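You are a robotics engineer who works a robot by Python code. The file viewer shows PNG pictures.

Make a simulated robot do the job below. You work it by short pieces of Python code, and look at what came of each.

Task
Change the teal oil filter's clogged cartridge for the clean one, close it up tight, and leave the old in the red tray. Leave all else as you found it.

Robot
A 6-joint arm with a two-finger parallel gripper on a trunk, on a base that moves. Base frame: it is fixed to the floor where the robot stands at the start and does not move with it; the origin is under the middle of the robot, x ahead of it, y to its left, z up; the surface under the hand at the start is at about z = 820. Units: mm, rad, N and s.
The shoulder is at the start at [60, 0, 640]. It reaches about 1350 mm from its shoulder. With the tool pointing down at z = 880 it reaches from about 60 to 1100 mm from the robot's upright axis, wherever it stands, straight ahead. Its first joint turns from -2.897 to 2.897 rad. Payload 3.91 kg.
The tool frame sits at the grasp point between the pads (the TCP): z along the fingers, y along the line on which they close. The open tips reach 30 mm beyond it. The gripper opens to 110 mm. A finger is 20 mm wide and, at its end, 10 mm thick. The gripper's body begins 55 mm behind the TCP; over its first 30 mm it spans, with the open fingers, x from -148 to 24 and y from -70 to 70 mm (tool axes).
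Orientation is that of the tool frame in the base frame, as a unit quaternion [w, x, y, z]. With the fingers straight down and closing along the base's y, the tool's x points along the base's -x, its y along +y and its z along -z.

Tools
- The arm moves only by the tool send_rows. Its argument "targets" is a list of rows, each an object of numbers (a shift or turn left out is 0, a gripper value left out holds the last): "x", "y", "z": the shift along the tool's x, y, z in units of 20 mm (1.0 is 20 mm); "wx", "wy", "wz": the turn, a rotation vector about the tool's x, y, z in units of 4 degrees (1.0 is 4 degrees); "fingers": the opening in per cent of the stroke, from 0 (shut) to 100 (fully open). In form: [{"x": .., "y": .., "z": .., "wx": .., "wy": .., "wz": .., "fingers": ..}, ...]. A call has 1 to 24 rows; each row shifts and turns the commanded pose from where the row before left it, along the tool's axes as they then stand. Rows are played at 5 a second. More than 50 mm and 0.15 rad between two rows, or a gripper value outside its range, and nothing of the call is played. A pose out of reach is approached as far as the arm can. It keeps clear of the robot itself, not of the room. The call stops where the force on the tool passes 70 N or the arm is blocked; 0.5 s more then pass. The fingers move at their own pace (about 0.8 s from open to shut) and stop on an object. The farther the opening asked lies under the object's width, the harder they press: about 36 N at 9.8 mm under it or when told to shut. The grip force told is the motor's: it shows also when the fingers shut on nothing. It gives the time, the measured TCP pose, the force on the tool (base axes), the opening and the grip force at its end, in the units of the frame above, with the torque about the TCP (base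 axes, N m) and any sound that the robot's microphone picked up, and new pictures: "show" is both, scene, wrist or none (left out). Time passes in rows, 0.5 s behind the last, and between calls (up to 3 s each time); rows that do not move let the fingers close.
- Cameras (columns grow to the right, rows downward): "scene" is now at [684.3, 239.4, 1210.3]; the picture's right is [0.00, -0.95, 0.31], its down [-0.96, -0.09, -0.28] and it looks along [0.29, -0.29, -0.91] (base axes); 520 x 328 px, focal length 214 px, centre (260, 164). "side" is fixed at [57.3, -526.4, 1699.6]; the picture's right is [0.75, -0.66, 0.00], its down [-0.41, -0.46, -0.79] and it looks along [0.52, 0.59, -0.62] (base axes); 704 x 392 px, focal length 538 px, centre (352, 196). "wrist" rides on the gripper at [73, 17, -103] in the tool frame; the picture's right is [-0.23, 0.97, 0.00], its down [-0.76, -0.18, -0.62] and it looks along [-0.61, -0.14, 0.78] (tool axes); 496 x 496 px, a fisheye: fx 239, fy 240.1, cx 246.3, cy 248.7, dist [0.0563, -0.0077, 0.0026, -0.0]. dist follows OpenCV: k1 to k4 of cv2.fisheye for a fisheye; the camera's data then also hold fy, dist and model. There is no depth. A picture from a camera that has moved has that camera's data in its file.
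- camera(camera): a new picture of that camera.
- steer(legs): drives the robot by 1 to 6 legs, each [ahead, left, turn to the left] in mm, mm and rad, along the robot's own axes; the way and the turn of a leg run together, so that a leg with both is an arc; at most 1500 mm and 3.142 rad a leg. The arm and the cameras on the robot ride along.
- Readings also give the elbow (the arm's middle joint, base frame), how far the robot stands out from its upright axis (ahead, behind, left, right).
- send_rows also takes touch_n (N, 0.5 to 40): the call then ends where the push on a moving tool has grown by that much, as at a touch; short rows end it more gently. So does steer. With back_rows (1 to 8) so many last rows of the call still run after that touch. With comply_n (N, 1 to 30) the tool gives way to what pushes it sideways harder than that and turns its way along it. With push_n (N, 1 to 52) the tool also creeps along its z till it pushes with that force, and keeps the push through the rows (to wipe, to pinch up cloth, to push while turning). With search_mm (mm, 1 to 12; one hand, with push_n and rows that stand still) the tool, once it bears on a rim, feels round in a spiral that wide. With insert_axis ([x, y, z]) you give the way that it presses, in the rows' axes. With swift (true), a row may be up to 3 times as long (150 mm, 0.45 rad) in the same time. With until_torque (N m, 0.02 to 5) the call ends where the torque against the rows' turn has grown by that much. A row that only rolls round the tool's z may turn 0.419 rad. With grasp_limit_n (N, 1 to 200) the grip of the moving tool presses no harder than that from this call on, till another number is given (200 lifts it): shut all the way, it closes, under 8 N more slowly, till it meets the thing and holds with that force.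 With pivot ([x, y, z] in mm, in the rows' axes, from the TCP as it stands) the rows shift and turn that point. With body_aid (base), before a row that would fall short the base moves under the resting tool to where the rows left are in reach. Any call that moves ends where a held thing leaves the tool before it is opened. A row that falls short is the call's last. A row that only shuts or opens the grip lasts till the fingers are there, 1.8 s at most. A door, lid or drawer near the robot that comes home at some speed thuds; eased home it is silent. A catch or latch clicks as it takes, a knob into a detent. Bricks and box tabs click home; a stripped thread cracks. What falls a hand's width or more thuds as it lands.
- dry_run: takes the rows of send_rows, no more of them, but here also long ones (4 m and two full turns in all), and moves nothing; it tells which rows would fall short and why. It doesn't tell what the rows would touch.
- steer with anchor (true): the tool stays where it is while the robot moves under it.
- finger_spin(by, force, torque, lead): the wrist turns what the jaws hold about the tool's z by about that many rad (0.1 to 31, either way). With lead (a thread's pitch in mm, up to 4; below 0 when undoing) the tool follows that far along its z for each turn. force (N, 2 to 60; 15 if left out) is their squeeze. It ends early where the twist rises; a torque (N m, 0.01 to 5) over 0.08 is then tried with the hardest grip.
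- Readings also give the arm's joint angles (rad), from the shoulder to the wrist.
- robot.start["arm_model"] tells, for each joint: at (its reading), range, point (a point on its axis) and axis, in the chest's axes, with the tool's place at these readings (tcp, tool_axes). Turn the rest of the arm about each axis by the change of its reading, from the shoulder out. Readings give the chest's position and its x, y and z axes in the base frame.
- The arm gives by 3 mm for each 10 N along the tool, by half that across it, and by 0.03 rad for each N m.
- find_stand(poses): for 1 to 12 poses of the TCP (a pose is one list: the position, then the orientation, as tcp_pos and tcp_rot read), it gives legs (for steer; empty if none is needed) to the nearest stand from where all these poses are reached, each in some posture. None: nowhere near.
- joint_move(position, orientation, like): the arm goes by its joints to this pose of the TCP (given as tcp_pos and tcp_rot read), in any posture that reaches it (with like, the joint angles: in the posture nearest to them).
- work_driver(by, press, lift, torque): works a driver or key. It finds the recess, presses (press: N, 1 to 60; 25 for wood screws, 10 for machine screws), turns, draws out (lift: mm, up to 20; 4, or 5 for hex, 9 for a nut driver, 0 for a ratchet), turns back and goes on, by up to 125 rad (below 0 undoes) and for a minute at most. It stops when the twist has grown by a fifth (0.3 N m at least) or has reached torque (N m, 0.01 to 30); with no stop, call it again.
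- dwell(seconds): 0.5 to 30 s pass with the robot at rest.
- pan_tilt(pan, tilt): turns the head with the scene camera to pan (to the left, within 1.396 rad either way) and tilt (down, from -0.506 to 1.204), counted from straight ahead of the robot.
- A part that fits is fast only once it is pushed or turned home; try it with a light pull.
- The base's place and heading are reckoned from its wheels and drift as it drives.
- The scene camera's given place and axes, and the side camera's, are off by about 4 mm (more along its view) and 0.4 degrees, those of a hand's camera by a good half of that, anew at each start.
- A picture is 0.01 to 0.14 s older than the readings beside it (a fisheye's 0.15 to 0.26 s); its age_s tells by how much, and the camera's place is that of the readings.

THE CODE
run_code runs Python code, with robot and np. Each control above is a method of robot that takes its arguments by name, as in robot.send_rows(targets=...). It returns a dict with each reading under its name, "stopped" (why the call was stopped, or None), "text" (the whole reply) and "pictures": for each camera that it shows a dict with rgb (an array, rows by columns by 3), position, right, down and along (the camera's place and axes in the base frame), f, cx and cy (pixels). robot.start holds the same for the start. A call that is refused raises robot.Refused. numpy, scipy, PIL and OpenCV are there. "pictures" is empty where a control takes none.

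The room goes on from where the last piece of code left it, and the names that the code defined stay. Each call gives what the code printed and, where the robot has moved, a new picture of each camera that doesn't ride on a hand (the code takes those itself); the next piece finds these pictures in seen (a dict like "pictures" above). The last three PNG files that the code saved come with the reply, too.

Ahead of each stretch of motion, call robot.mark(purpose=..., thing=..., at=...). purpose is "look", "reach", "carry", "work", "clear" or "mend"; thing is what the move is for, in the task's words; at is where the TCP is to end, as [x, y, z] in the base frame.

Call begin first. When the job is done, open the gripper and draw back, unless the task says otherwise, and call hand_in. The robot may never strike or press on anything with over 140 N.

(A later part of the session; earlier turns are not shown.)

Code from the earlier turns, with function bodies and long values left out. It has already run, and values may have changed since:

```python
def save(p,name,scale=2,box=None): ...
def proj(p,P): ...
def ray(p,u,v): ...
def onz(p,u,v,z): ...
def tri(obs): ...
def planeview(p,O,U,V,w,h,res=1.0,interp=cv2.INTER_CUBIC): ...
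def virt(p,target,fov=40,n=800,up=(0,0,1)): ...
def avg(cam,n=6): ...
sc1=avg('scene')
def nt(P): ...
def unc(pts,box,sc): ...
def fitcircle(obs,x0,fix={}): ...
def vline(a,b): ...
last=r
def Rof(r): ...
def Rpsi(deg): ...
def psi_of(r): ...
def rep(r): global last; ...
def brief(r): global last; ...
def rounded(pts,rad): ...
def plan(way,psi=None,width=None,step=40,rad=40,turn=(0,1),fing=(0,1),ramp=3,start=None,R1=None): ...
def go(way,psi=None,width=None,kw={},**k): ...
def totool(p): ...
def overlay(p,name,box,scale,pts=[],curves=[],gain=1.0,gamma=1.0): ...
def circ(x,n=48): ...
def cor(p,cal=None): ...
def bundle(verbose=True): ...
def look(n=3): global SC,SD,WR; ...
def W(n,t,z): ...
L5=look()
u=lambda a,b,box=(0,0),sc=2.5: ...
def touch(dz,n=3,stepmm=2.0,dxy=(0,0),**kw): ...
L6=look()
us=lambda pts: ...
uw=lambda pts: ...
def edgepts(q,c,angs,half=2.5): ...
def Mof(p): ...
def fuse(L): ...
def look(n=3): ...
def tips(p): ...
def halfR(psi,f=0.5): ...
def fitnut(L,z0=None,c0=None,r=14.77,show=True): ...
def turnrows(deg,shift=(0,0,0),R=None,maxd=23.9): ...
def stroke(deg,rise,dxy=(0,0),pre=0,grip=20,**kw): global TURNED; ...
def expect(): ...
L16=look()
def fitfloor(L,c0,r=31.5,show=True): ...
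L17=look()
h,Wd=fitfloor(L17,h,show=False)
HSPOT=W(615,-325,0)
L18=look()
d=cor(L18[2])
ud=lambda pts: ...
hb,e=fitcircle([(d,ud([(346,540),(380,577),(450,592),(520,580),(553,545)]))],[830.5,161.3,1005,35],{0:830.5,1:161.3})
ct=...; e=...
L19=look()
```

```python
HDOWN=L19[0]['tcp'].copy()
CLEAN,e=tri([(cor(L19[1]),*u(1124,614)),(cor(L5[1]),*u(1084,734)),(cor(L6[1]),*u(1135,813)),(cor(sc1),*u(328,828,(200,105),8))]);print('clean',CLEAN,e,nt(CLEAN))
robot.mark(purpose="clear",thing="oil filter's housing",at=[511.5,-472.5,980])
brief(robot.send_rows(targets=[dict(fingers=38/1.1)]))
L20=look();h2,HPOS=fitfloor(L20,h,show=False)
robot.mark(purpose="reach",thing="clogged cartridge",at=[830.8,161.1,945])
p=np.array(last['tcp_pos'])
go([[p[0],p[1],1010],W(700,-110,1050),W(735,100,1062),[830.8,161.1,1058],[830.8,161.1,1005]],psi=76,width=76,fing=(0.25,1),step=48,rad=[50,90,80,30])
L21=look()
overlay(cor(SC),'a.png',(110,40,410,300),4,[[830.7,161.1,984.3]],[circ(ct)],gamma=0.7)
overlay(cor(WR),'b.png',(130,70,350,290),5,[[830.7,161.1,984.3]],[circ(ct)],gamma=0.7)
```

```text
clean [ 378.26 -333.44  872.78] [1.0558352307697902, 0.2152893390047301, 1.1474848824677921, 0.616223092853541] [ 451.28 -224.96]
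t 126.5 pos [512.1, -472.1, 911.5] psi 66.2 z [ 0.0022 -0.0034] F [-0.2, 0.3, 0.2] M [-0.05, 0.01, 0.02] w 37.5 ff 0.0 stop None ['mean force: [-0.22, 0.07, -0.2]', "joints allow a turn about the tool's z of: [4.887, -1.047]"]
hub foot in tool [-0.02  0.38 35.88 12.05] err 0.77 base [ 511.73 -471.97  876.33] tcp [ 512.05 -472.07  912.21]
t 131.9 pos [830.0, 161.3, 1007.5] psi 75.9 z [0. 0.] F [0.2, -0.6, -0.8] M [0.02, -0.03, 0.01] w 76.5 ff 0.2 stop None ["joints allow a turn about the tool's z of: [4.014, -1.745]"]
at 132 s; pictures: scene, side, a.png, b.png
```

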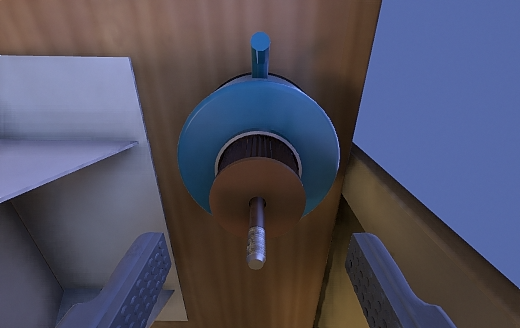

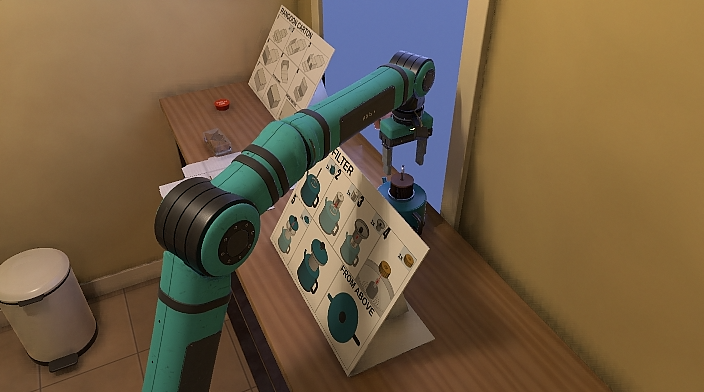

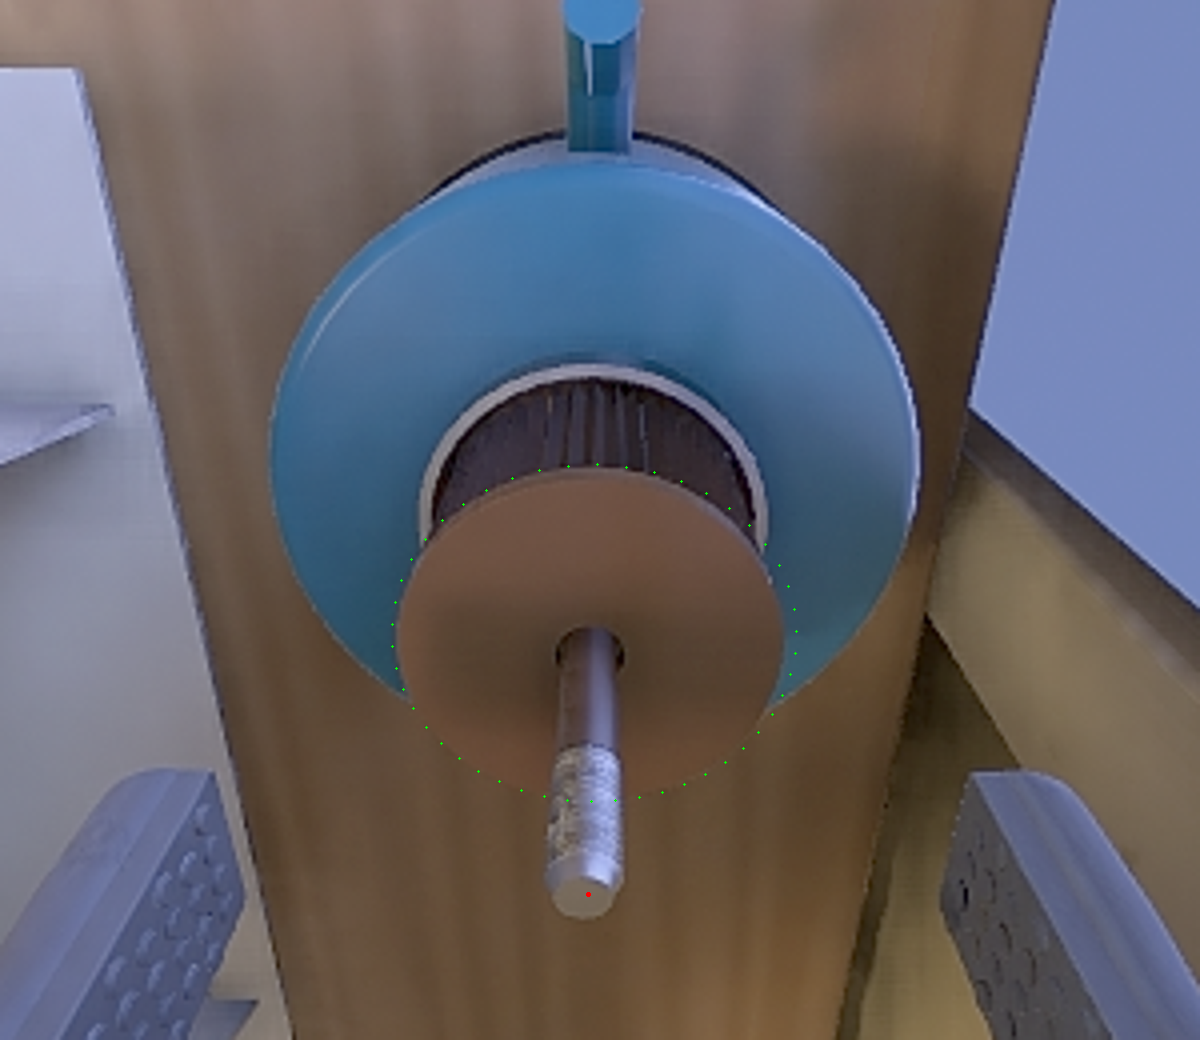

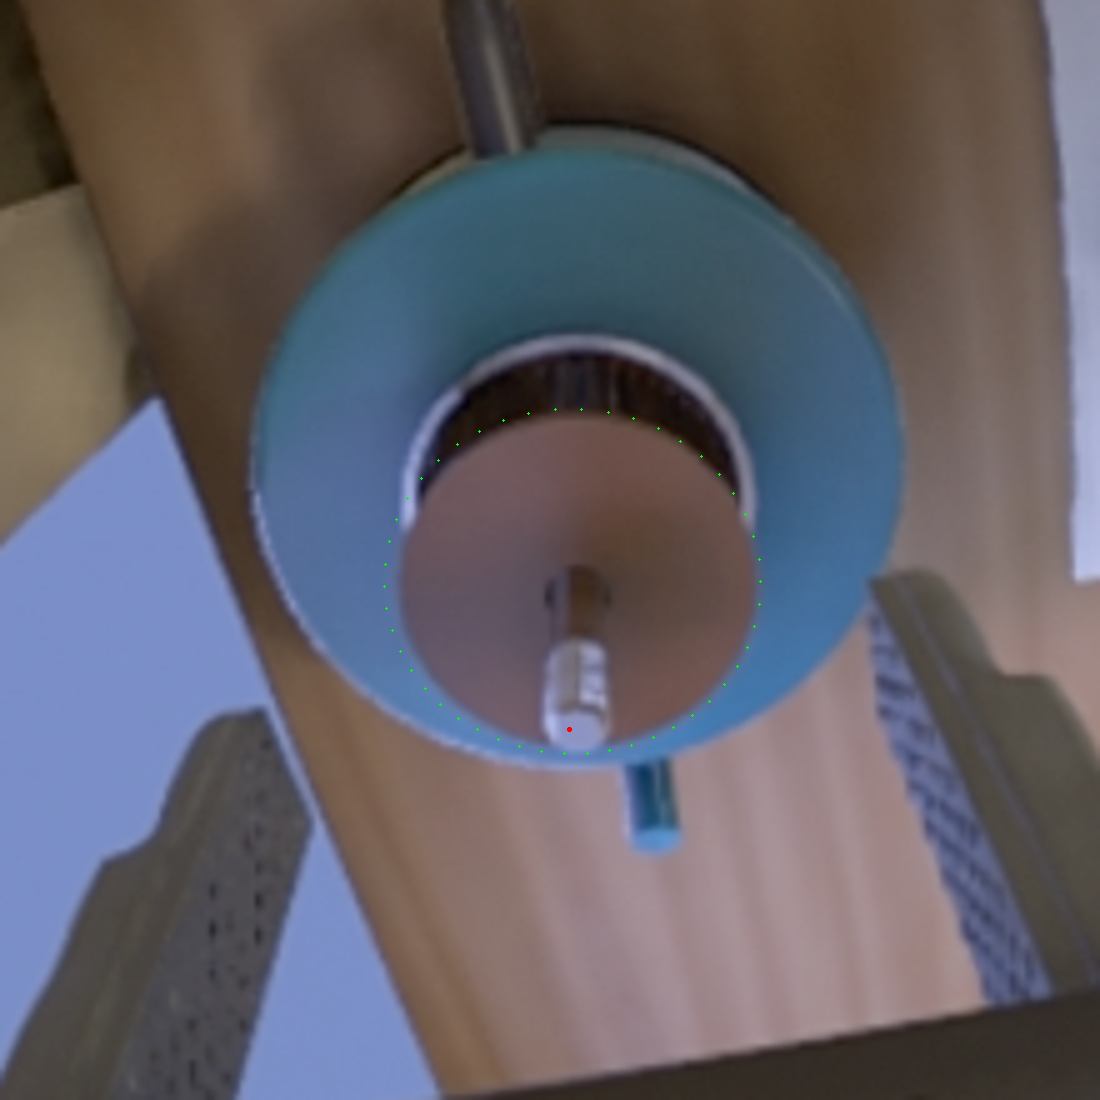

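```python
def fitcap(L,c0,angS,angW,show=True,name='cap',fix={},hs=(4,2.5,1.5)):
    a,b=totool(cor(L[0])),totool(cor(L[1]));c=np.array(c0,float)
    for h_ in hs:
        c,e=fitcircle([(a,edgepts(a,c,angS,h_)),(b,edgepts(b,c,angW,h_))],c,fix)
    Wd=L[0]['tcp']+L[0]['R'].apply(c[:3])
    print(name,'in tool',c,'err %.2f'%e,'base',Wd,'tcp',L[0]['tcp'])
    if show:
        overlay(a,'a.png',(60,0,460,328),3,[c[:3]],[circ(c)],gamma=0.7)
        overlay(b,'b.png',(120,50,380,300),4,[c[:3]],[circ(c)],gamma=0.7)
    return c,Wd
def intool(L,P,r=None):
    v=L[0]['R'].inv().apply(np.array(P,float)-L[0]['tcp']);return v if r is None else np.r_[v,r]
ROD,e=tri([(cor(SC),*us([(583,896)])[0]),(cor(WR),*uw([(577,731)])[0])]);print('rod',ROD,e)
A=np.r_[np.arange(25,130,10),np.arange(235,340,10)];B=np.r_[np.arange(-140,141,15)]
k1,OLD=fitcap(L21,intool(L21,[830.3,161.1,943.5],27.3),A,B,show=False)
k2,COL=fitcap(L21,intool(L21,[830.3,161.1,908],31.3),np.r_[np.arange(95,140,8),np.arange(225,270,8)],np.r_[np.arange(-80,-35,8),np.arange(50,100,8)],name='collar',show=False)
print(fitcircle([(cor(SC),us([(594,378),(500,405),(438,490),(690,410),(750,490)])),(cor(WR),uw([(578,351),(480,388),(422,470),(680,388),(733,470)]))],[830.3,161,908,28]))
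go([[OLD[0],OLD[1],948]],step=20,ramp=2,start=SC['tcp'])
L22=look()
A2=np.r_[np.arange(115,246,10)];B2=np.r_[np.arange(-55,66,10),np.arange(115,150,8),np.arange(215,245,8)]
k1,Wd=fitcap(L22,intool(L22,OLD,27.3),A2,B2)
```

```text
rod [830.04 161.47 984.65] [0.21824559971237262, 0.2182455997126897]
cap in tool [ 0.42  0.67 63.47 27.12] err 0.75 base [830.18 161.14 944.14] tcp [ 830.93  161.35 1007.61]
collar in tool [ 0.18  0.6  99.18 28.82] err 0.36 base [830.32 161.37 908.43] tcp [ 830.93  161.35 1007.61]
(array([830.48, 161.54, 907.99,  28.24]), np.float64(0.43404005860892525))
t 133.2 pos [829.7, 160.7, 947.2] psi 75.9 z [0. 0.] F [0.9, 0.4, 0.9] M [0.01, 0.0, 0.01] w 76.5 ff 0.1 stop None ["joints allow a turn about the tool's z of: [4.014, -1.745]"]
cap in tool [ 0.62  0.37  4.05 27.34] err 0.57 base [829.67 160.28 943.99] tcp [830.18 160.79 948.04]
at 133 s; pictures: scene, side, a.png, b.png
```

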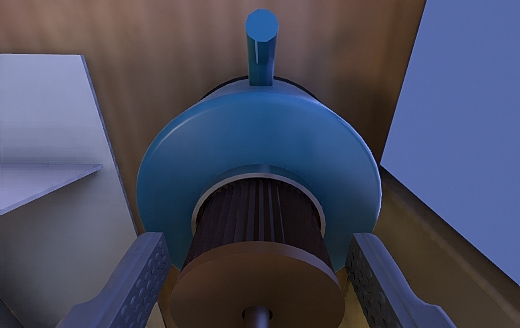

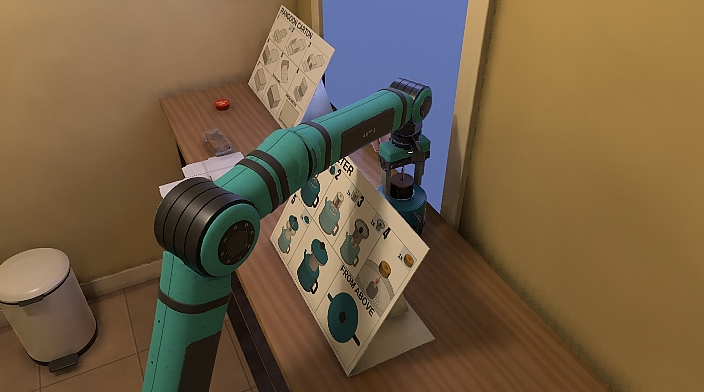

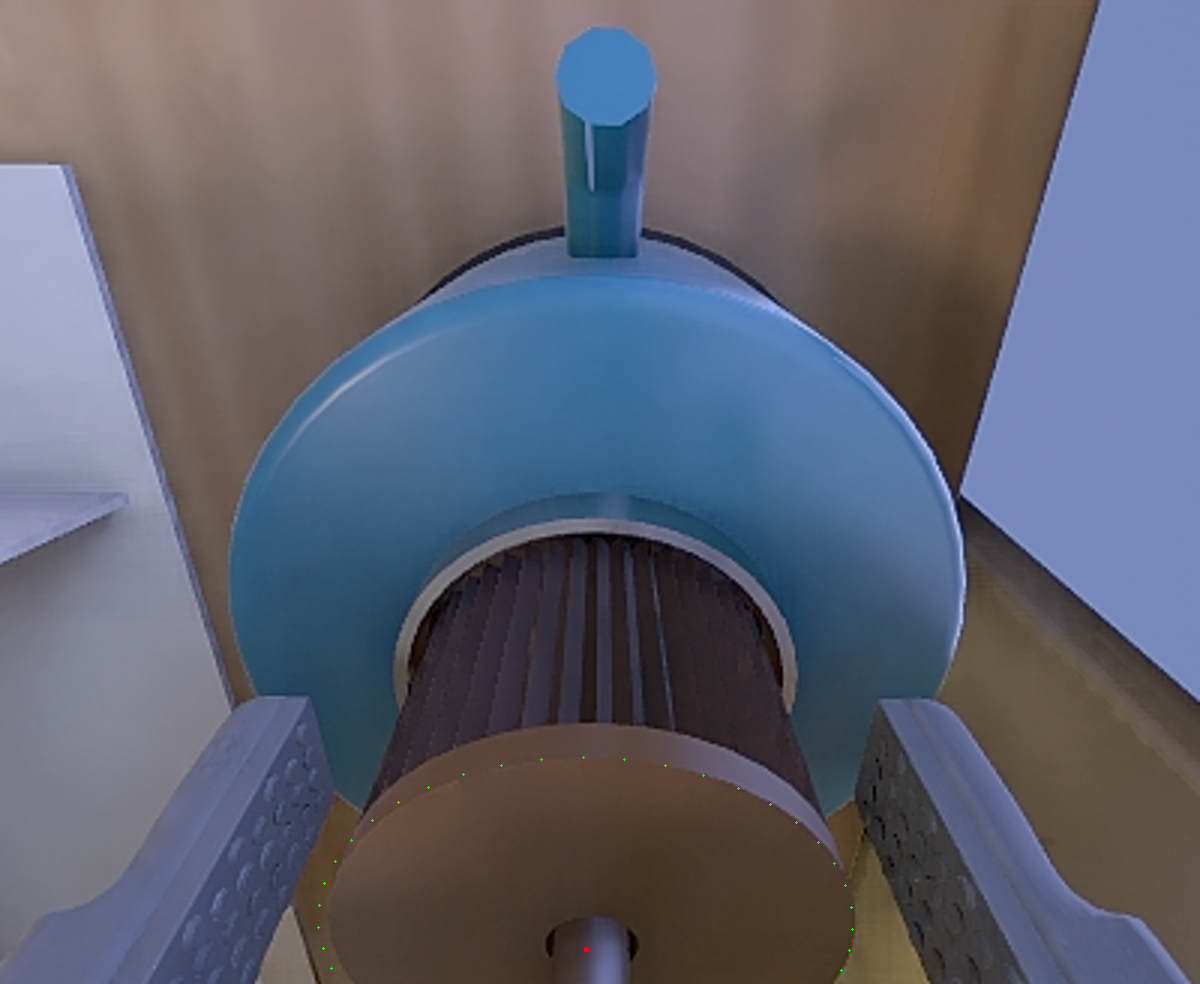

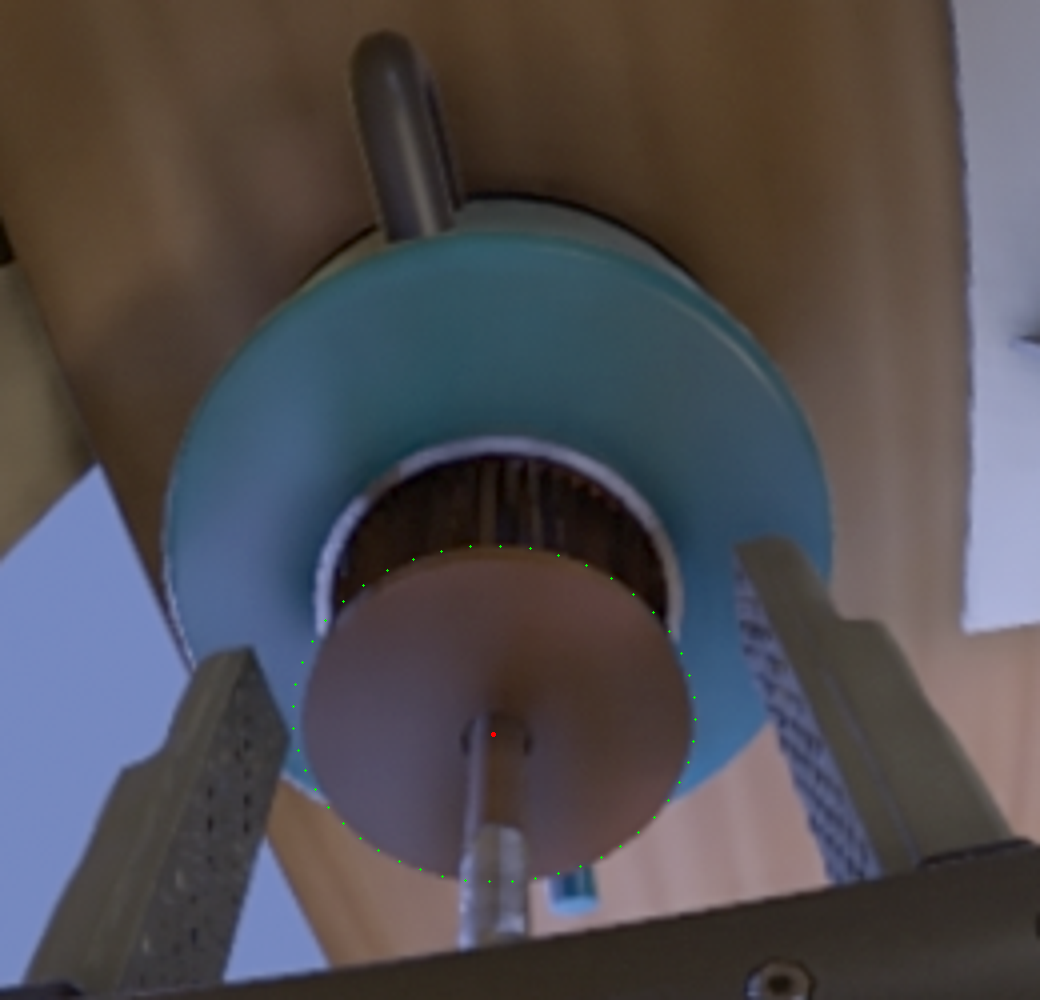

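```python
W5=cor(L5[1]);S5=cor(L5[0])
cs=[onz(W5,*u(*q),853) for q in[(855,148),(957,480),(1156,398)]]+[onz(S5,*u(115,697),853)]
print([nt(q) for q in cs]);TRAY=np.mean(cs,0);print(TRAY,nt(TRAY))
brief(robot.send_rows(targets=[dict(fingers=0)],grasp_limit_n=18))
L23=look();k1,Wd=fitcap(L23,k1,A2,B2,show=False);CGRIP=L23
robot.mark(purpose="carry",thing="clogged cartridge",at=[float(TRAY[0]),float(TRAY[1]),880])
r=touch(100,9,5.0)
L24=look();k1,Wd=fitcap(L24,k1,A2,B2)
overlay(cor(SD),'c.png',(340,80,470,240),7,gamma=0.7)
```

```text
[array([ 506.39, -534.04]), array([ 504.72, -407.36]), array([ 402.48, -406.71]), array([ 401.42, -534.51])]
[ 317.48 -571.51  853.  ] [ 453.75 -470.66]
t 134.8 pos [829.6, 160.2, 947.2] psi 75.9 z [-0.0012  0.0016] F [0.8, 0.1, 0.7] M [-0.01, 0.0, -0.01] w 54.2 ff 17.8 stop None ['mean force: [0.19, -0.03, 0.48]', "joints allow a turn about the tool's z of: [4.014, -1.745]"]
cap in tool [-0.13  0.42  3.21 27.43] err 0.67 base [829.87 160.42 944.66] tcp [830.25 160.19 947.87]
t 139.2 pos [831.5, 160.5, 1047.2] psi 75.9 z [-0.0012  0.0016] F [0.4, 0.5, -1.4] M [0.03, 0.0, 0.01] w 54.2 ff 17.8 stop None ["joints allow a turn about the tool's z of: [4.014, -1.745]"]
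cap in tool [-0.11  0.4   3.18 27.44] err 0.58 base [ 830.92  161.2  1043.72] tcp [ 831.29  160.99 1046.9 ]
at 139 s; pictures: scene, side, a.png, b.png, c.png
```

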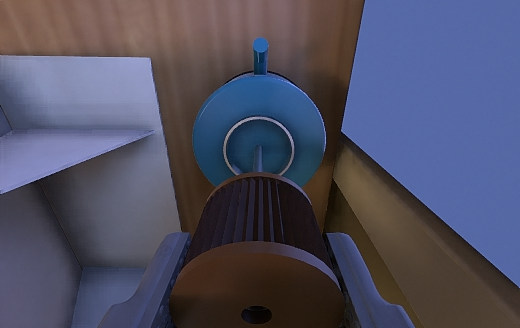

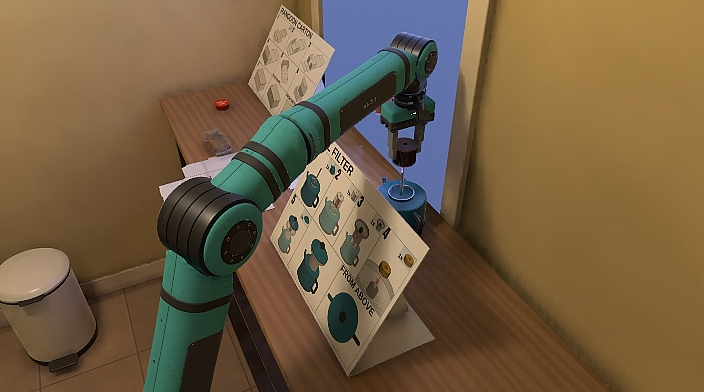

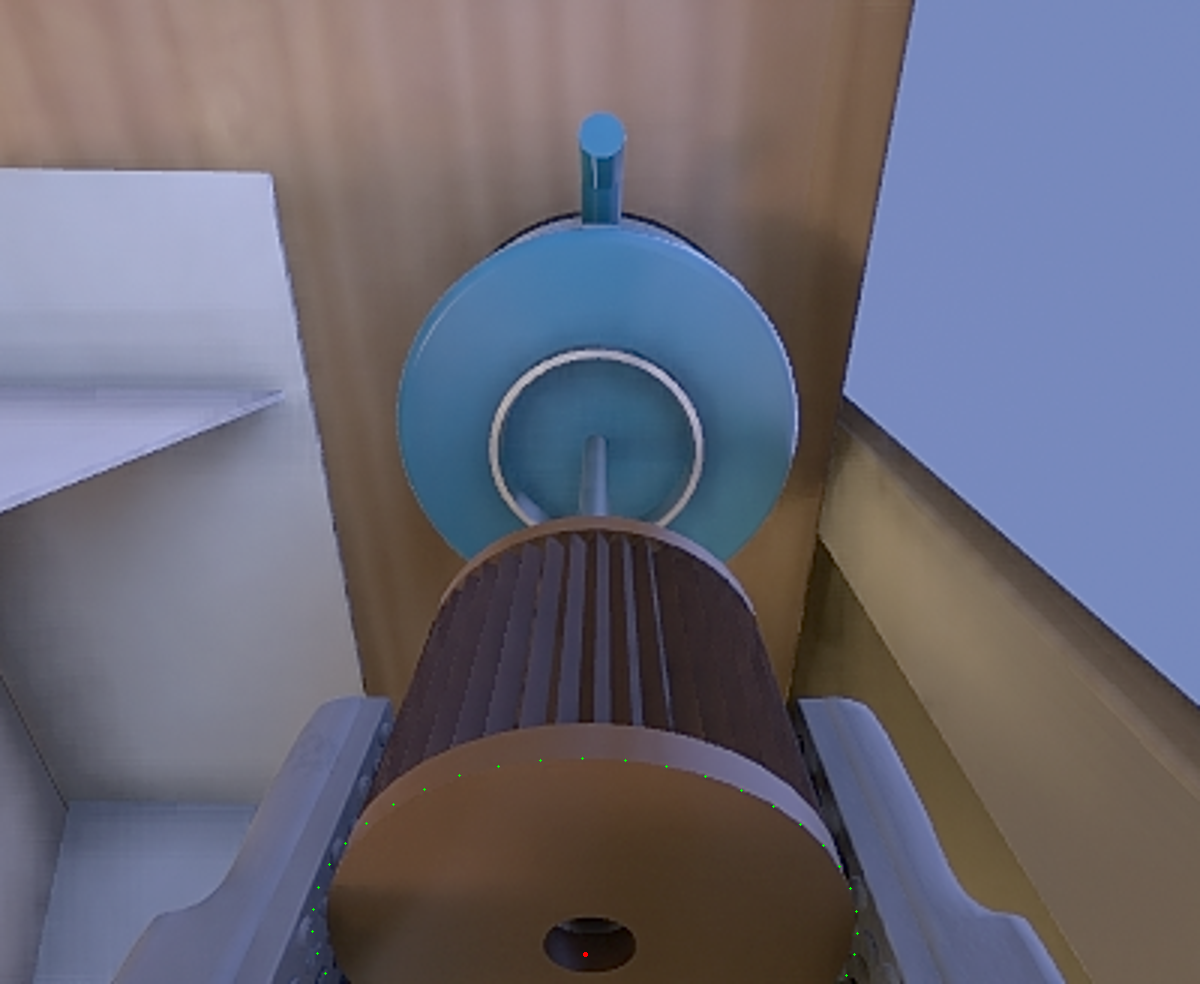

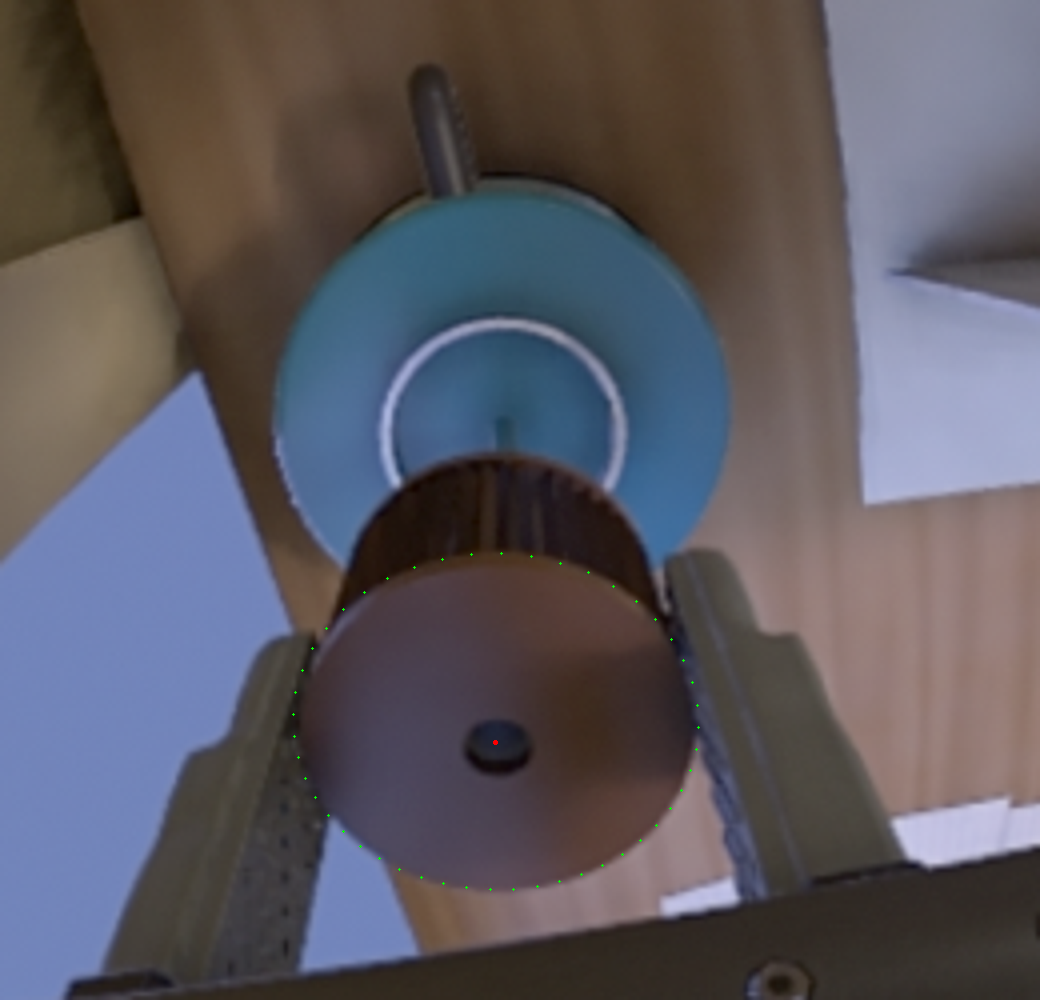

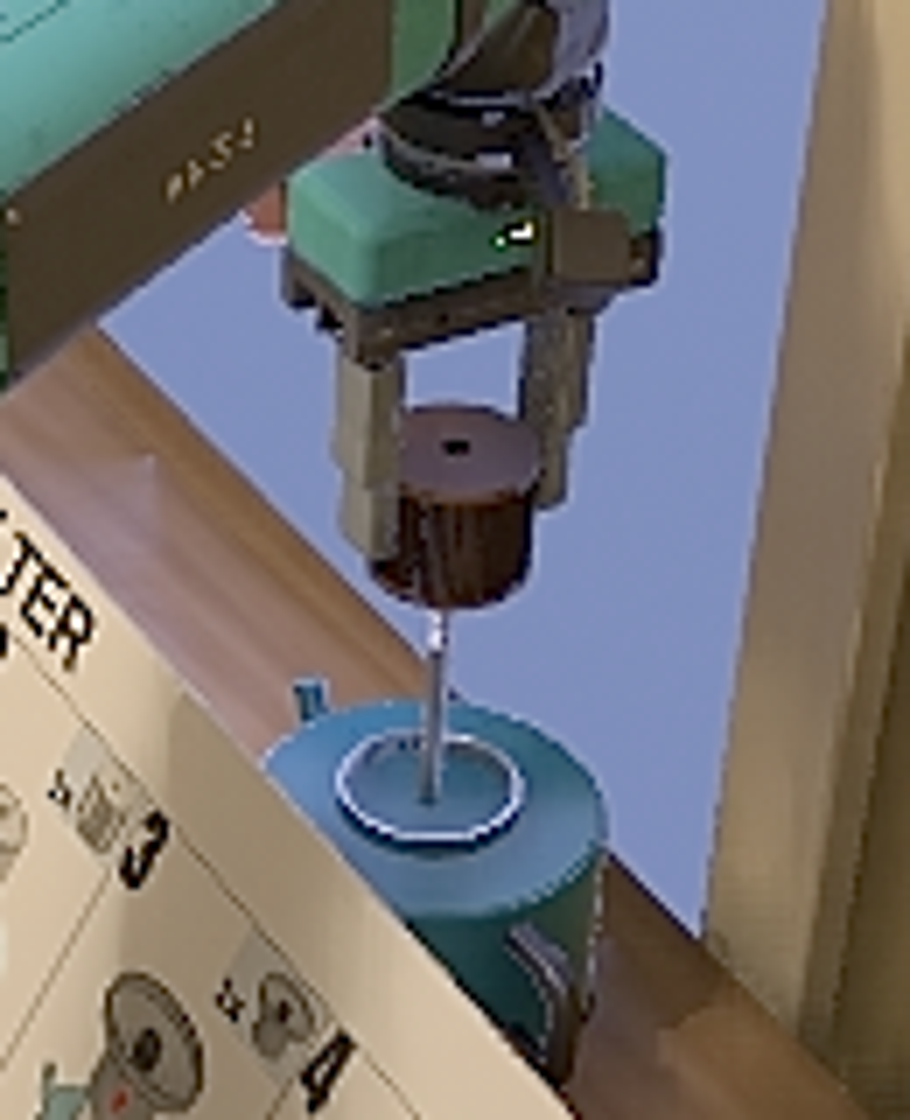

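```python
rows=plan([W(740,180,1068),W(700,-110,1060),[TRAY[0],TRAY[1],1010],[TRAY[0],TRAY[1],893]],psi=60,turn=(0.4,0.9),step=49.5,rad=[80,130,80],ramp=3)
print(len(rows))
if len(rows)>24: rows=plan([W(740,180,1068),W(700,-110,1060),[TRAY[0],TRAY[1],1010],[TRAY[0],TRAY[1],905]],psi=60,turn=(0.4,0.9),step=49.9,rad=[80,150,90],ramp=2.5)
print(len(rows));assert len(rows)<=24
brief(robot.send_rows(targets=rows))
L25=look()
touch(-(last['tcp_pos'][2]-870),3,2.5)
L26=look()
overlay(cor(SC),'a.png',(0,0,520,328),2.5,gamma=0.6)
overlay(cor(WR),'b.png',(0,0,496,400),2.5,gamma=0.7)
```

```text
23
23
t 145.0 pos [317.7, -572.4, 892.0] psi 60.1 z [ 0.002  -0.0035] F [-0.2, 0.5, -1.5] M [-0.02, 0.02, -0.02] w 54.2 ff 17.9 stop None ["joints allow a turn about the tool's z of: [5.061, -0.698]"]
t 146.9 pos [317.1, -572.6, 880.4] psi 60.1 z [ 0.001  -0.0017] F [0.4, 0.8, 0.5] M [-0.02, -0.01, -0.03] w 54.2 ff 18.0 stop stopped in row 7: the force on the tool changed by as much as was asked; the commanded pose now lies on the row's line, as far along as the tool got ["joints allow a turn about the tool's z of: [5.061, -0.698]", "stopped in row 7: the force on the tool changed by as much as was asked; the commanded pose now lies on the row's line, as far along as the tool got"]
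at 147 s; pictures: scene, side, a.png, b.png
```

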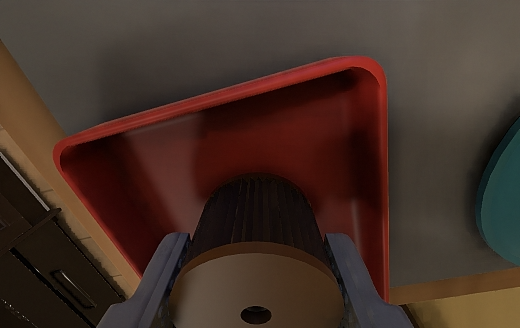

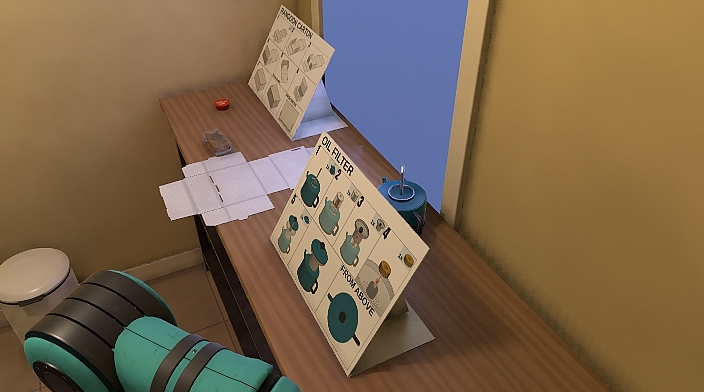

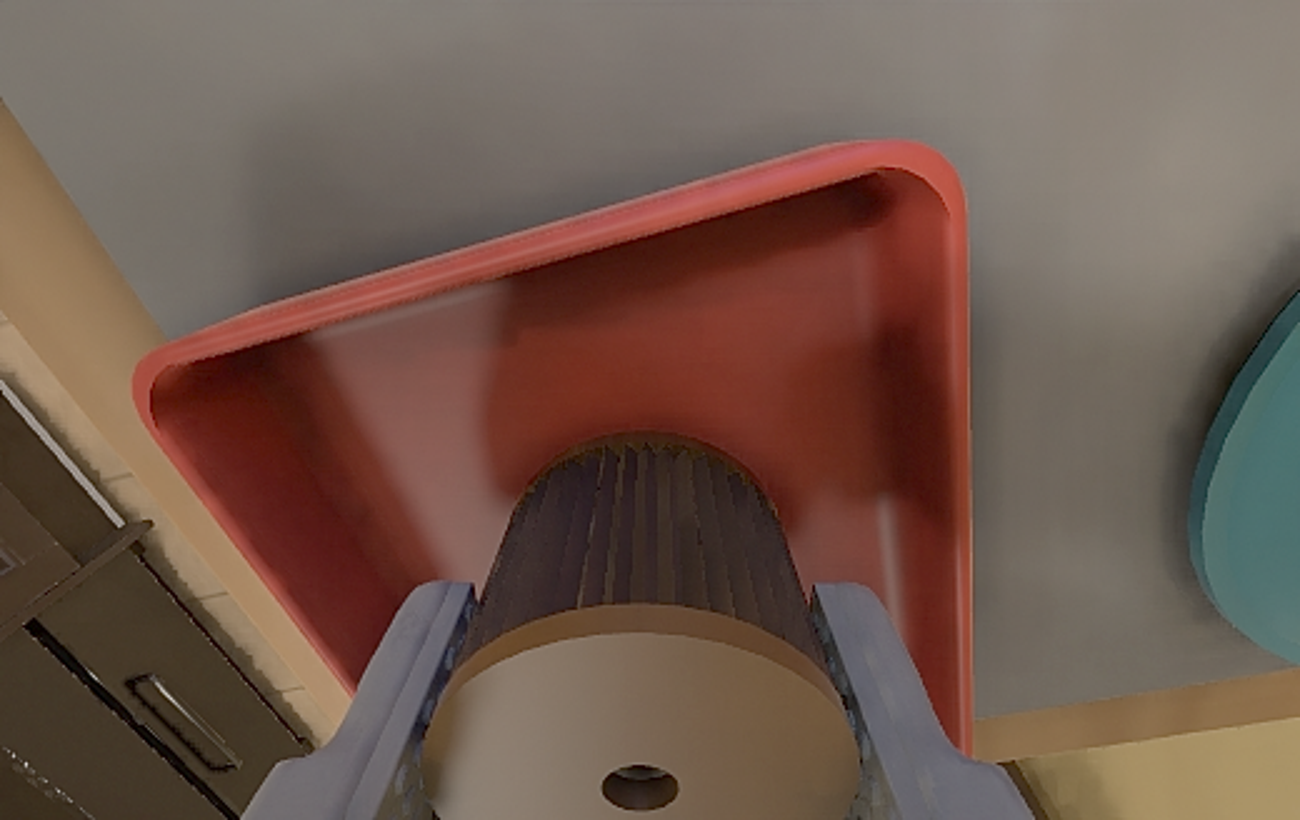

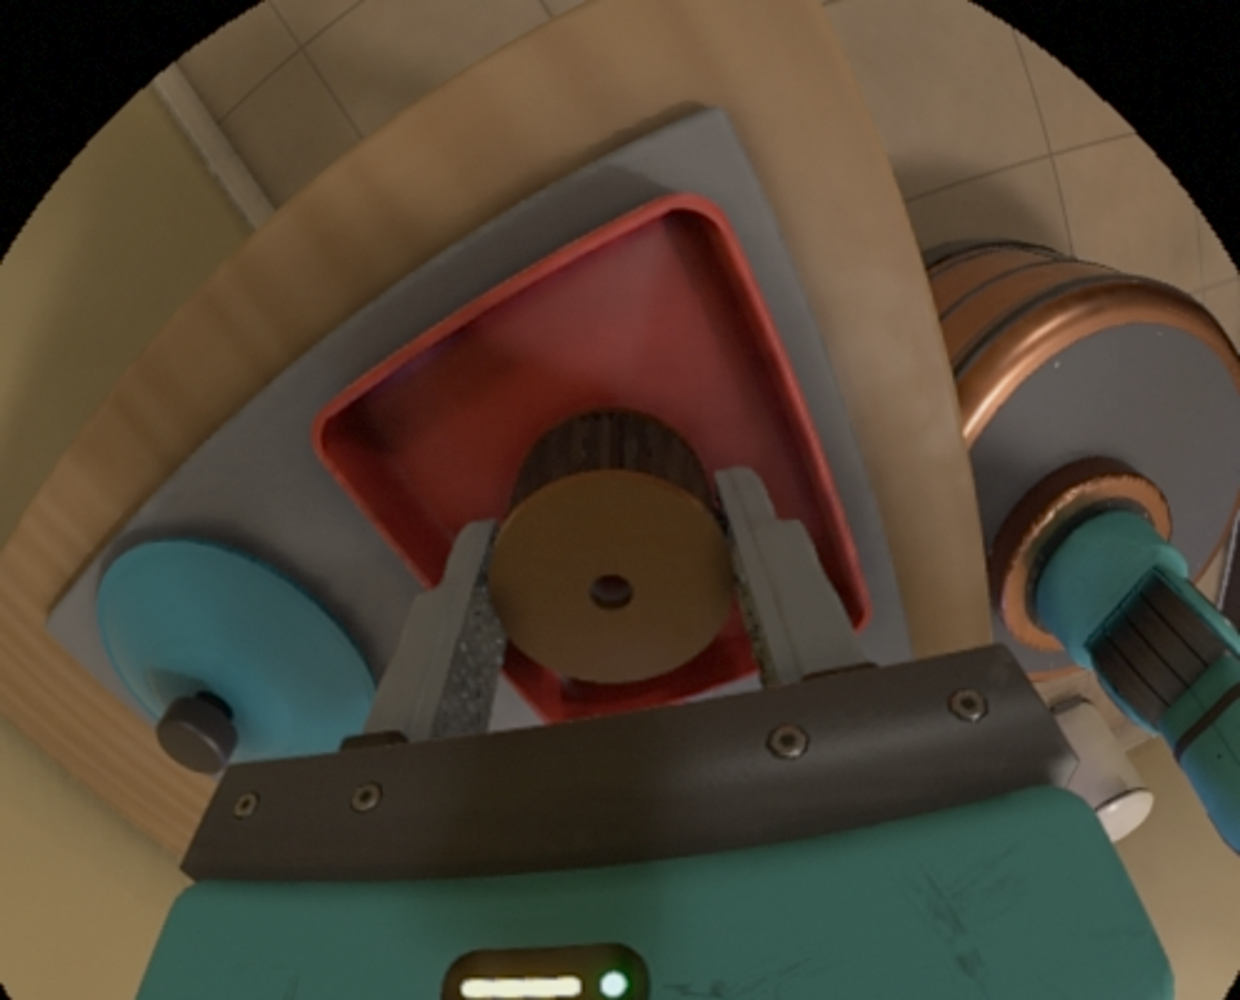

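```python
robot.mark(purpose="clear",thing="clogged cartridge",at=[317,-572.6,950])
brief(robot.send_rows(targets=[dict(fingers=66/1.1)]))
robot.mark(purpose="reach",thing="clean cartridge",at=[378.3,-333.4,877])
p=np.array(last['tcp_pos'])
go([[p[0],p[1],965],[378.3,-333.4,965],[378.3,-333.4,922]],psi=68,width=74,fing=(0.3,1),step=40,rad=[35,35])
L27=look()
A3=np.arange(0,360,15);B3=np.arange(-150,151,15)
k3,NEW=fitcap(L27,intool(L27,CLEAN,27.2),np.r_[np.arange(-45,46,10),np.arange(100,261,10)],B3)
```

```text
t 147.4 pos [316.5, -571.0, 881.0] psi 60.1 z [0. 0.] F [-0.3, 0.3, 1.1] M [0.0, 0.03, -0.01] w 65.6 ff 0.1 stop None ['mean force: [-0.18, 0.03, -0.15]', "joints allow a turn about the tool's z of: [5.061, -0.698]"]
t 150.4 pos [378.2, -333.6, 922.3] psi 67.7 z [-0.0022  0.0033] F [-0.4, 0.4, 0.0] M [0.02, 0.01, -0.01] w 73.6 ff 0.0 stop None ["joints allow a turn about the tool's z of: [4.887, -0.873]"]
cap in tool [-1.09  1.78 48.95 26.72] err 1.29 base [ 376.73 -331.21  873.69] tcp [ 378.09 -333.08  922.62]
at 150 s; pictures: scene, side, a.png, b.png
```

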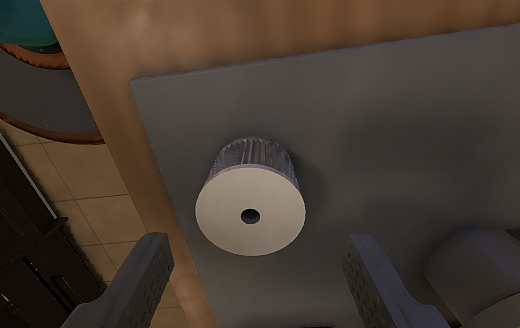

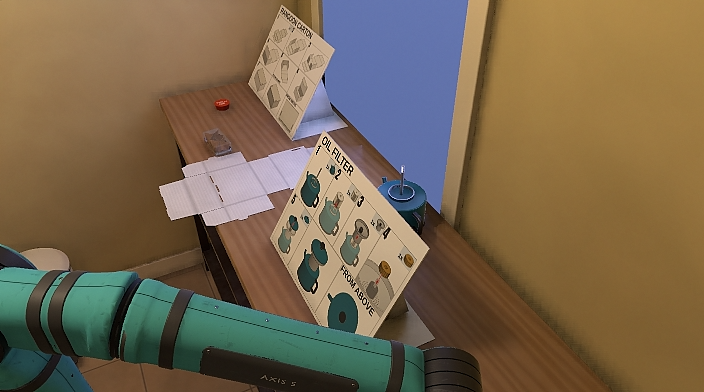

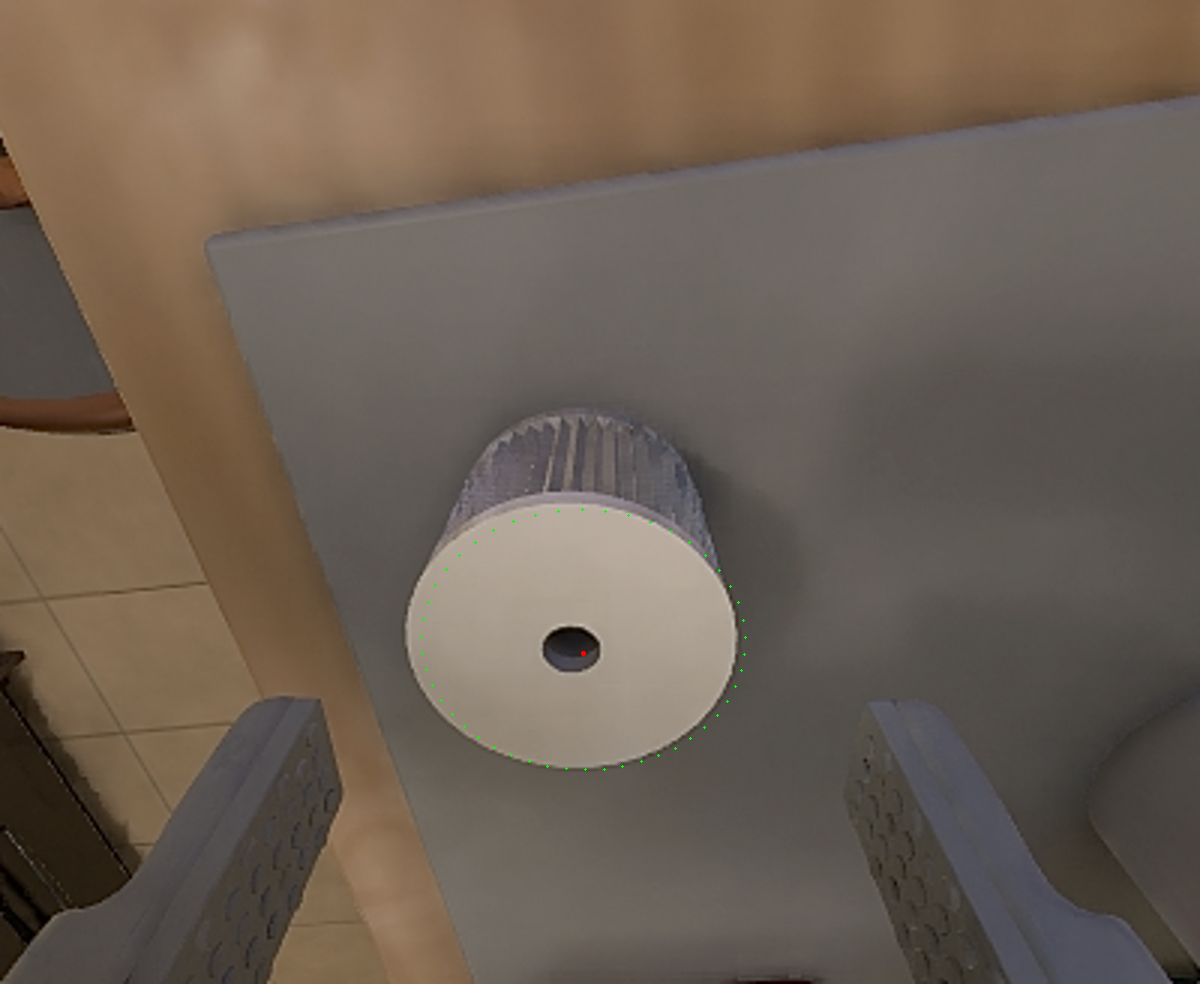

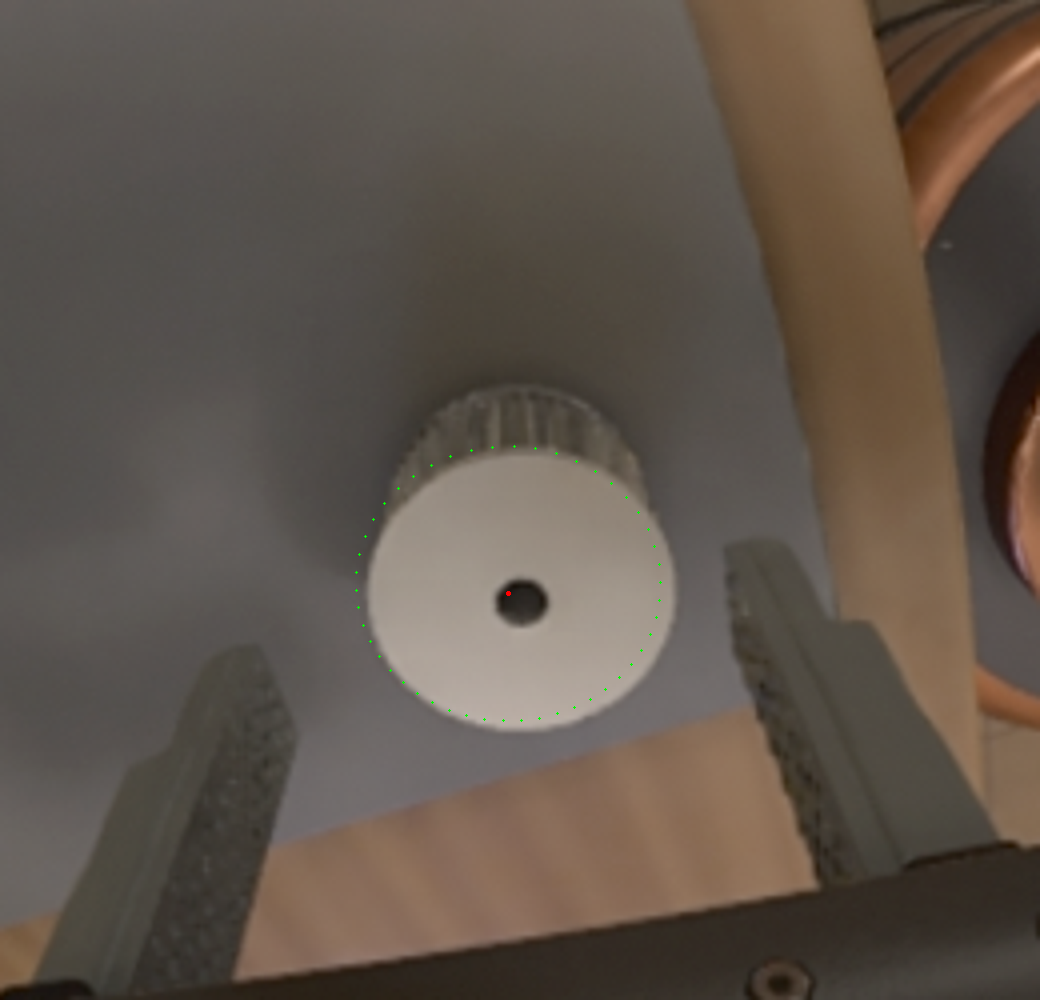

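```python
uS=lambda a,b:unc([(a,b)],(60,0),3)[0];uW=lambda a,b:unc([(a,b)],(120,50),4)[0]
NEW,e=tri([(cor(SC),*uS(571,649)),(cor(WR),*uW(521.5,602))]);print(NEW,e)
k3,NEW=fitcap(L27,intool(L27,NEW,4.8),A3,A3,hs=(2,1.5),name='bore',show=False)
b_old,_=fitcap(L24,[0,0,3.8,4.8],A3,A3,hs=(2.5,2,1.5),name='old bore',show=False)
go([[NEW[0],NEW[1],900],[NEW[0],NEW[1],NEW[2]+4.5]],R1=halfR(68),step=16,rad=12,ramp=2,start=SC['tcp'])
L28=look()
k3,Wd=fitcap(L28,intool(L28,NEW,4.8),A3,A3,hs=(4,2.5,1.5),name='bore')
```

```text
[ 375.47 -328.93  874.52] [0.035343404069563204, 0.03534340406957911]
bore in tool [-2.78  3.8  47.95  4.64] err 0.19 base [ 375.5  -328.89  874.7 ] tcp [ 378.09 -333.08  922.62]
old bore in tool [-1.22  0.22  3.39  4.68] err 0.33 base [ 831.37  162.23 1043.51] tcp [ 831.29  160.99 1046.9 ]
t 151.6 pos [376.7, -329.8, 880.1] psi 68.2 z [ 0.0056 -0.0011] F [-0.6, 0.5, -1.1] M [0.01, 0.01, 0.0] w 73.6 ff 0.1 stop None ["joints allow a turn about the tool's z of: [4.887, -0.873]"]
bore in tool [-0.71  1.24  5.97  4.68] err 0.43 base [ 375.76 -329.04  874.23] tcp [ 376.62 -330.16  880.2 ]
at 152 s; pictures: scene, side, a.png, b.png
```

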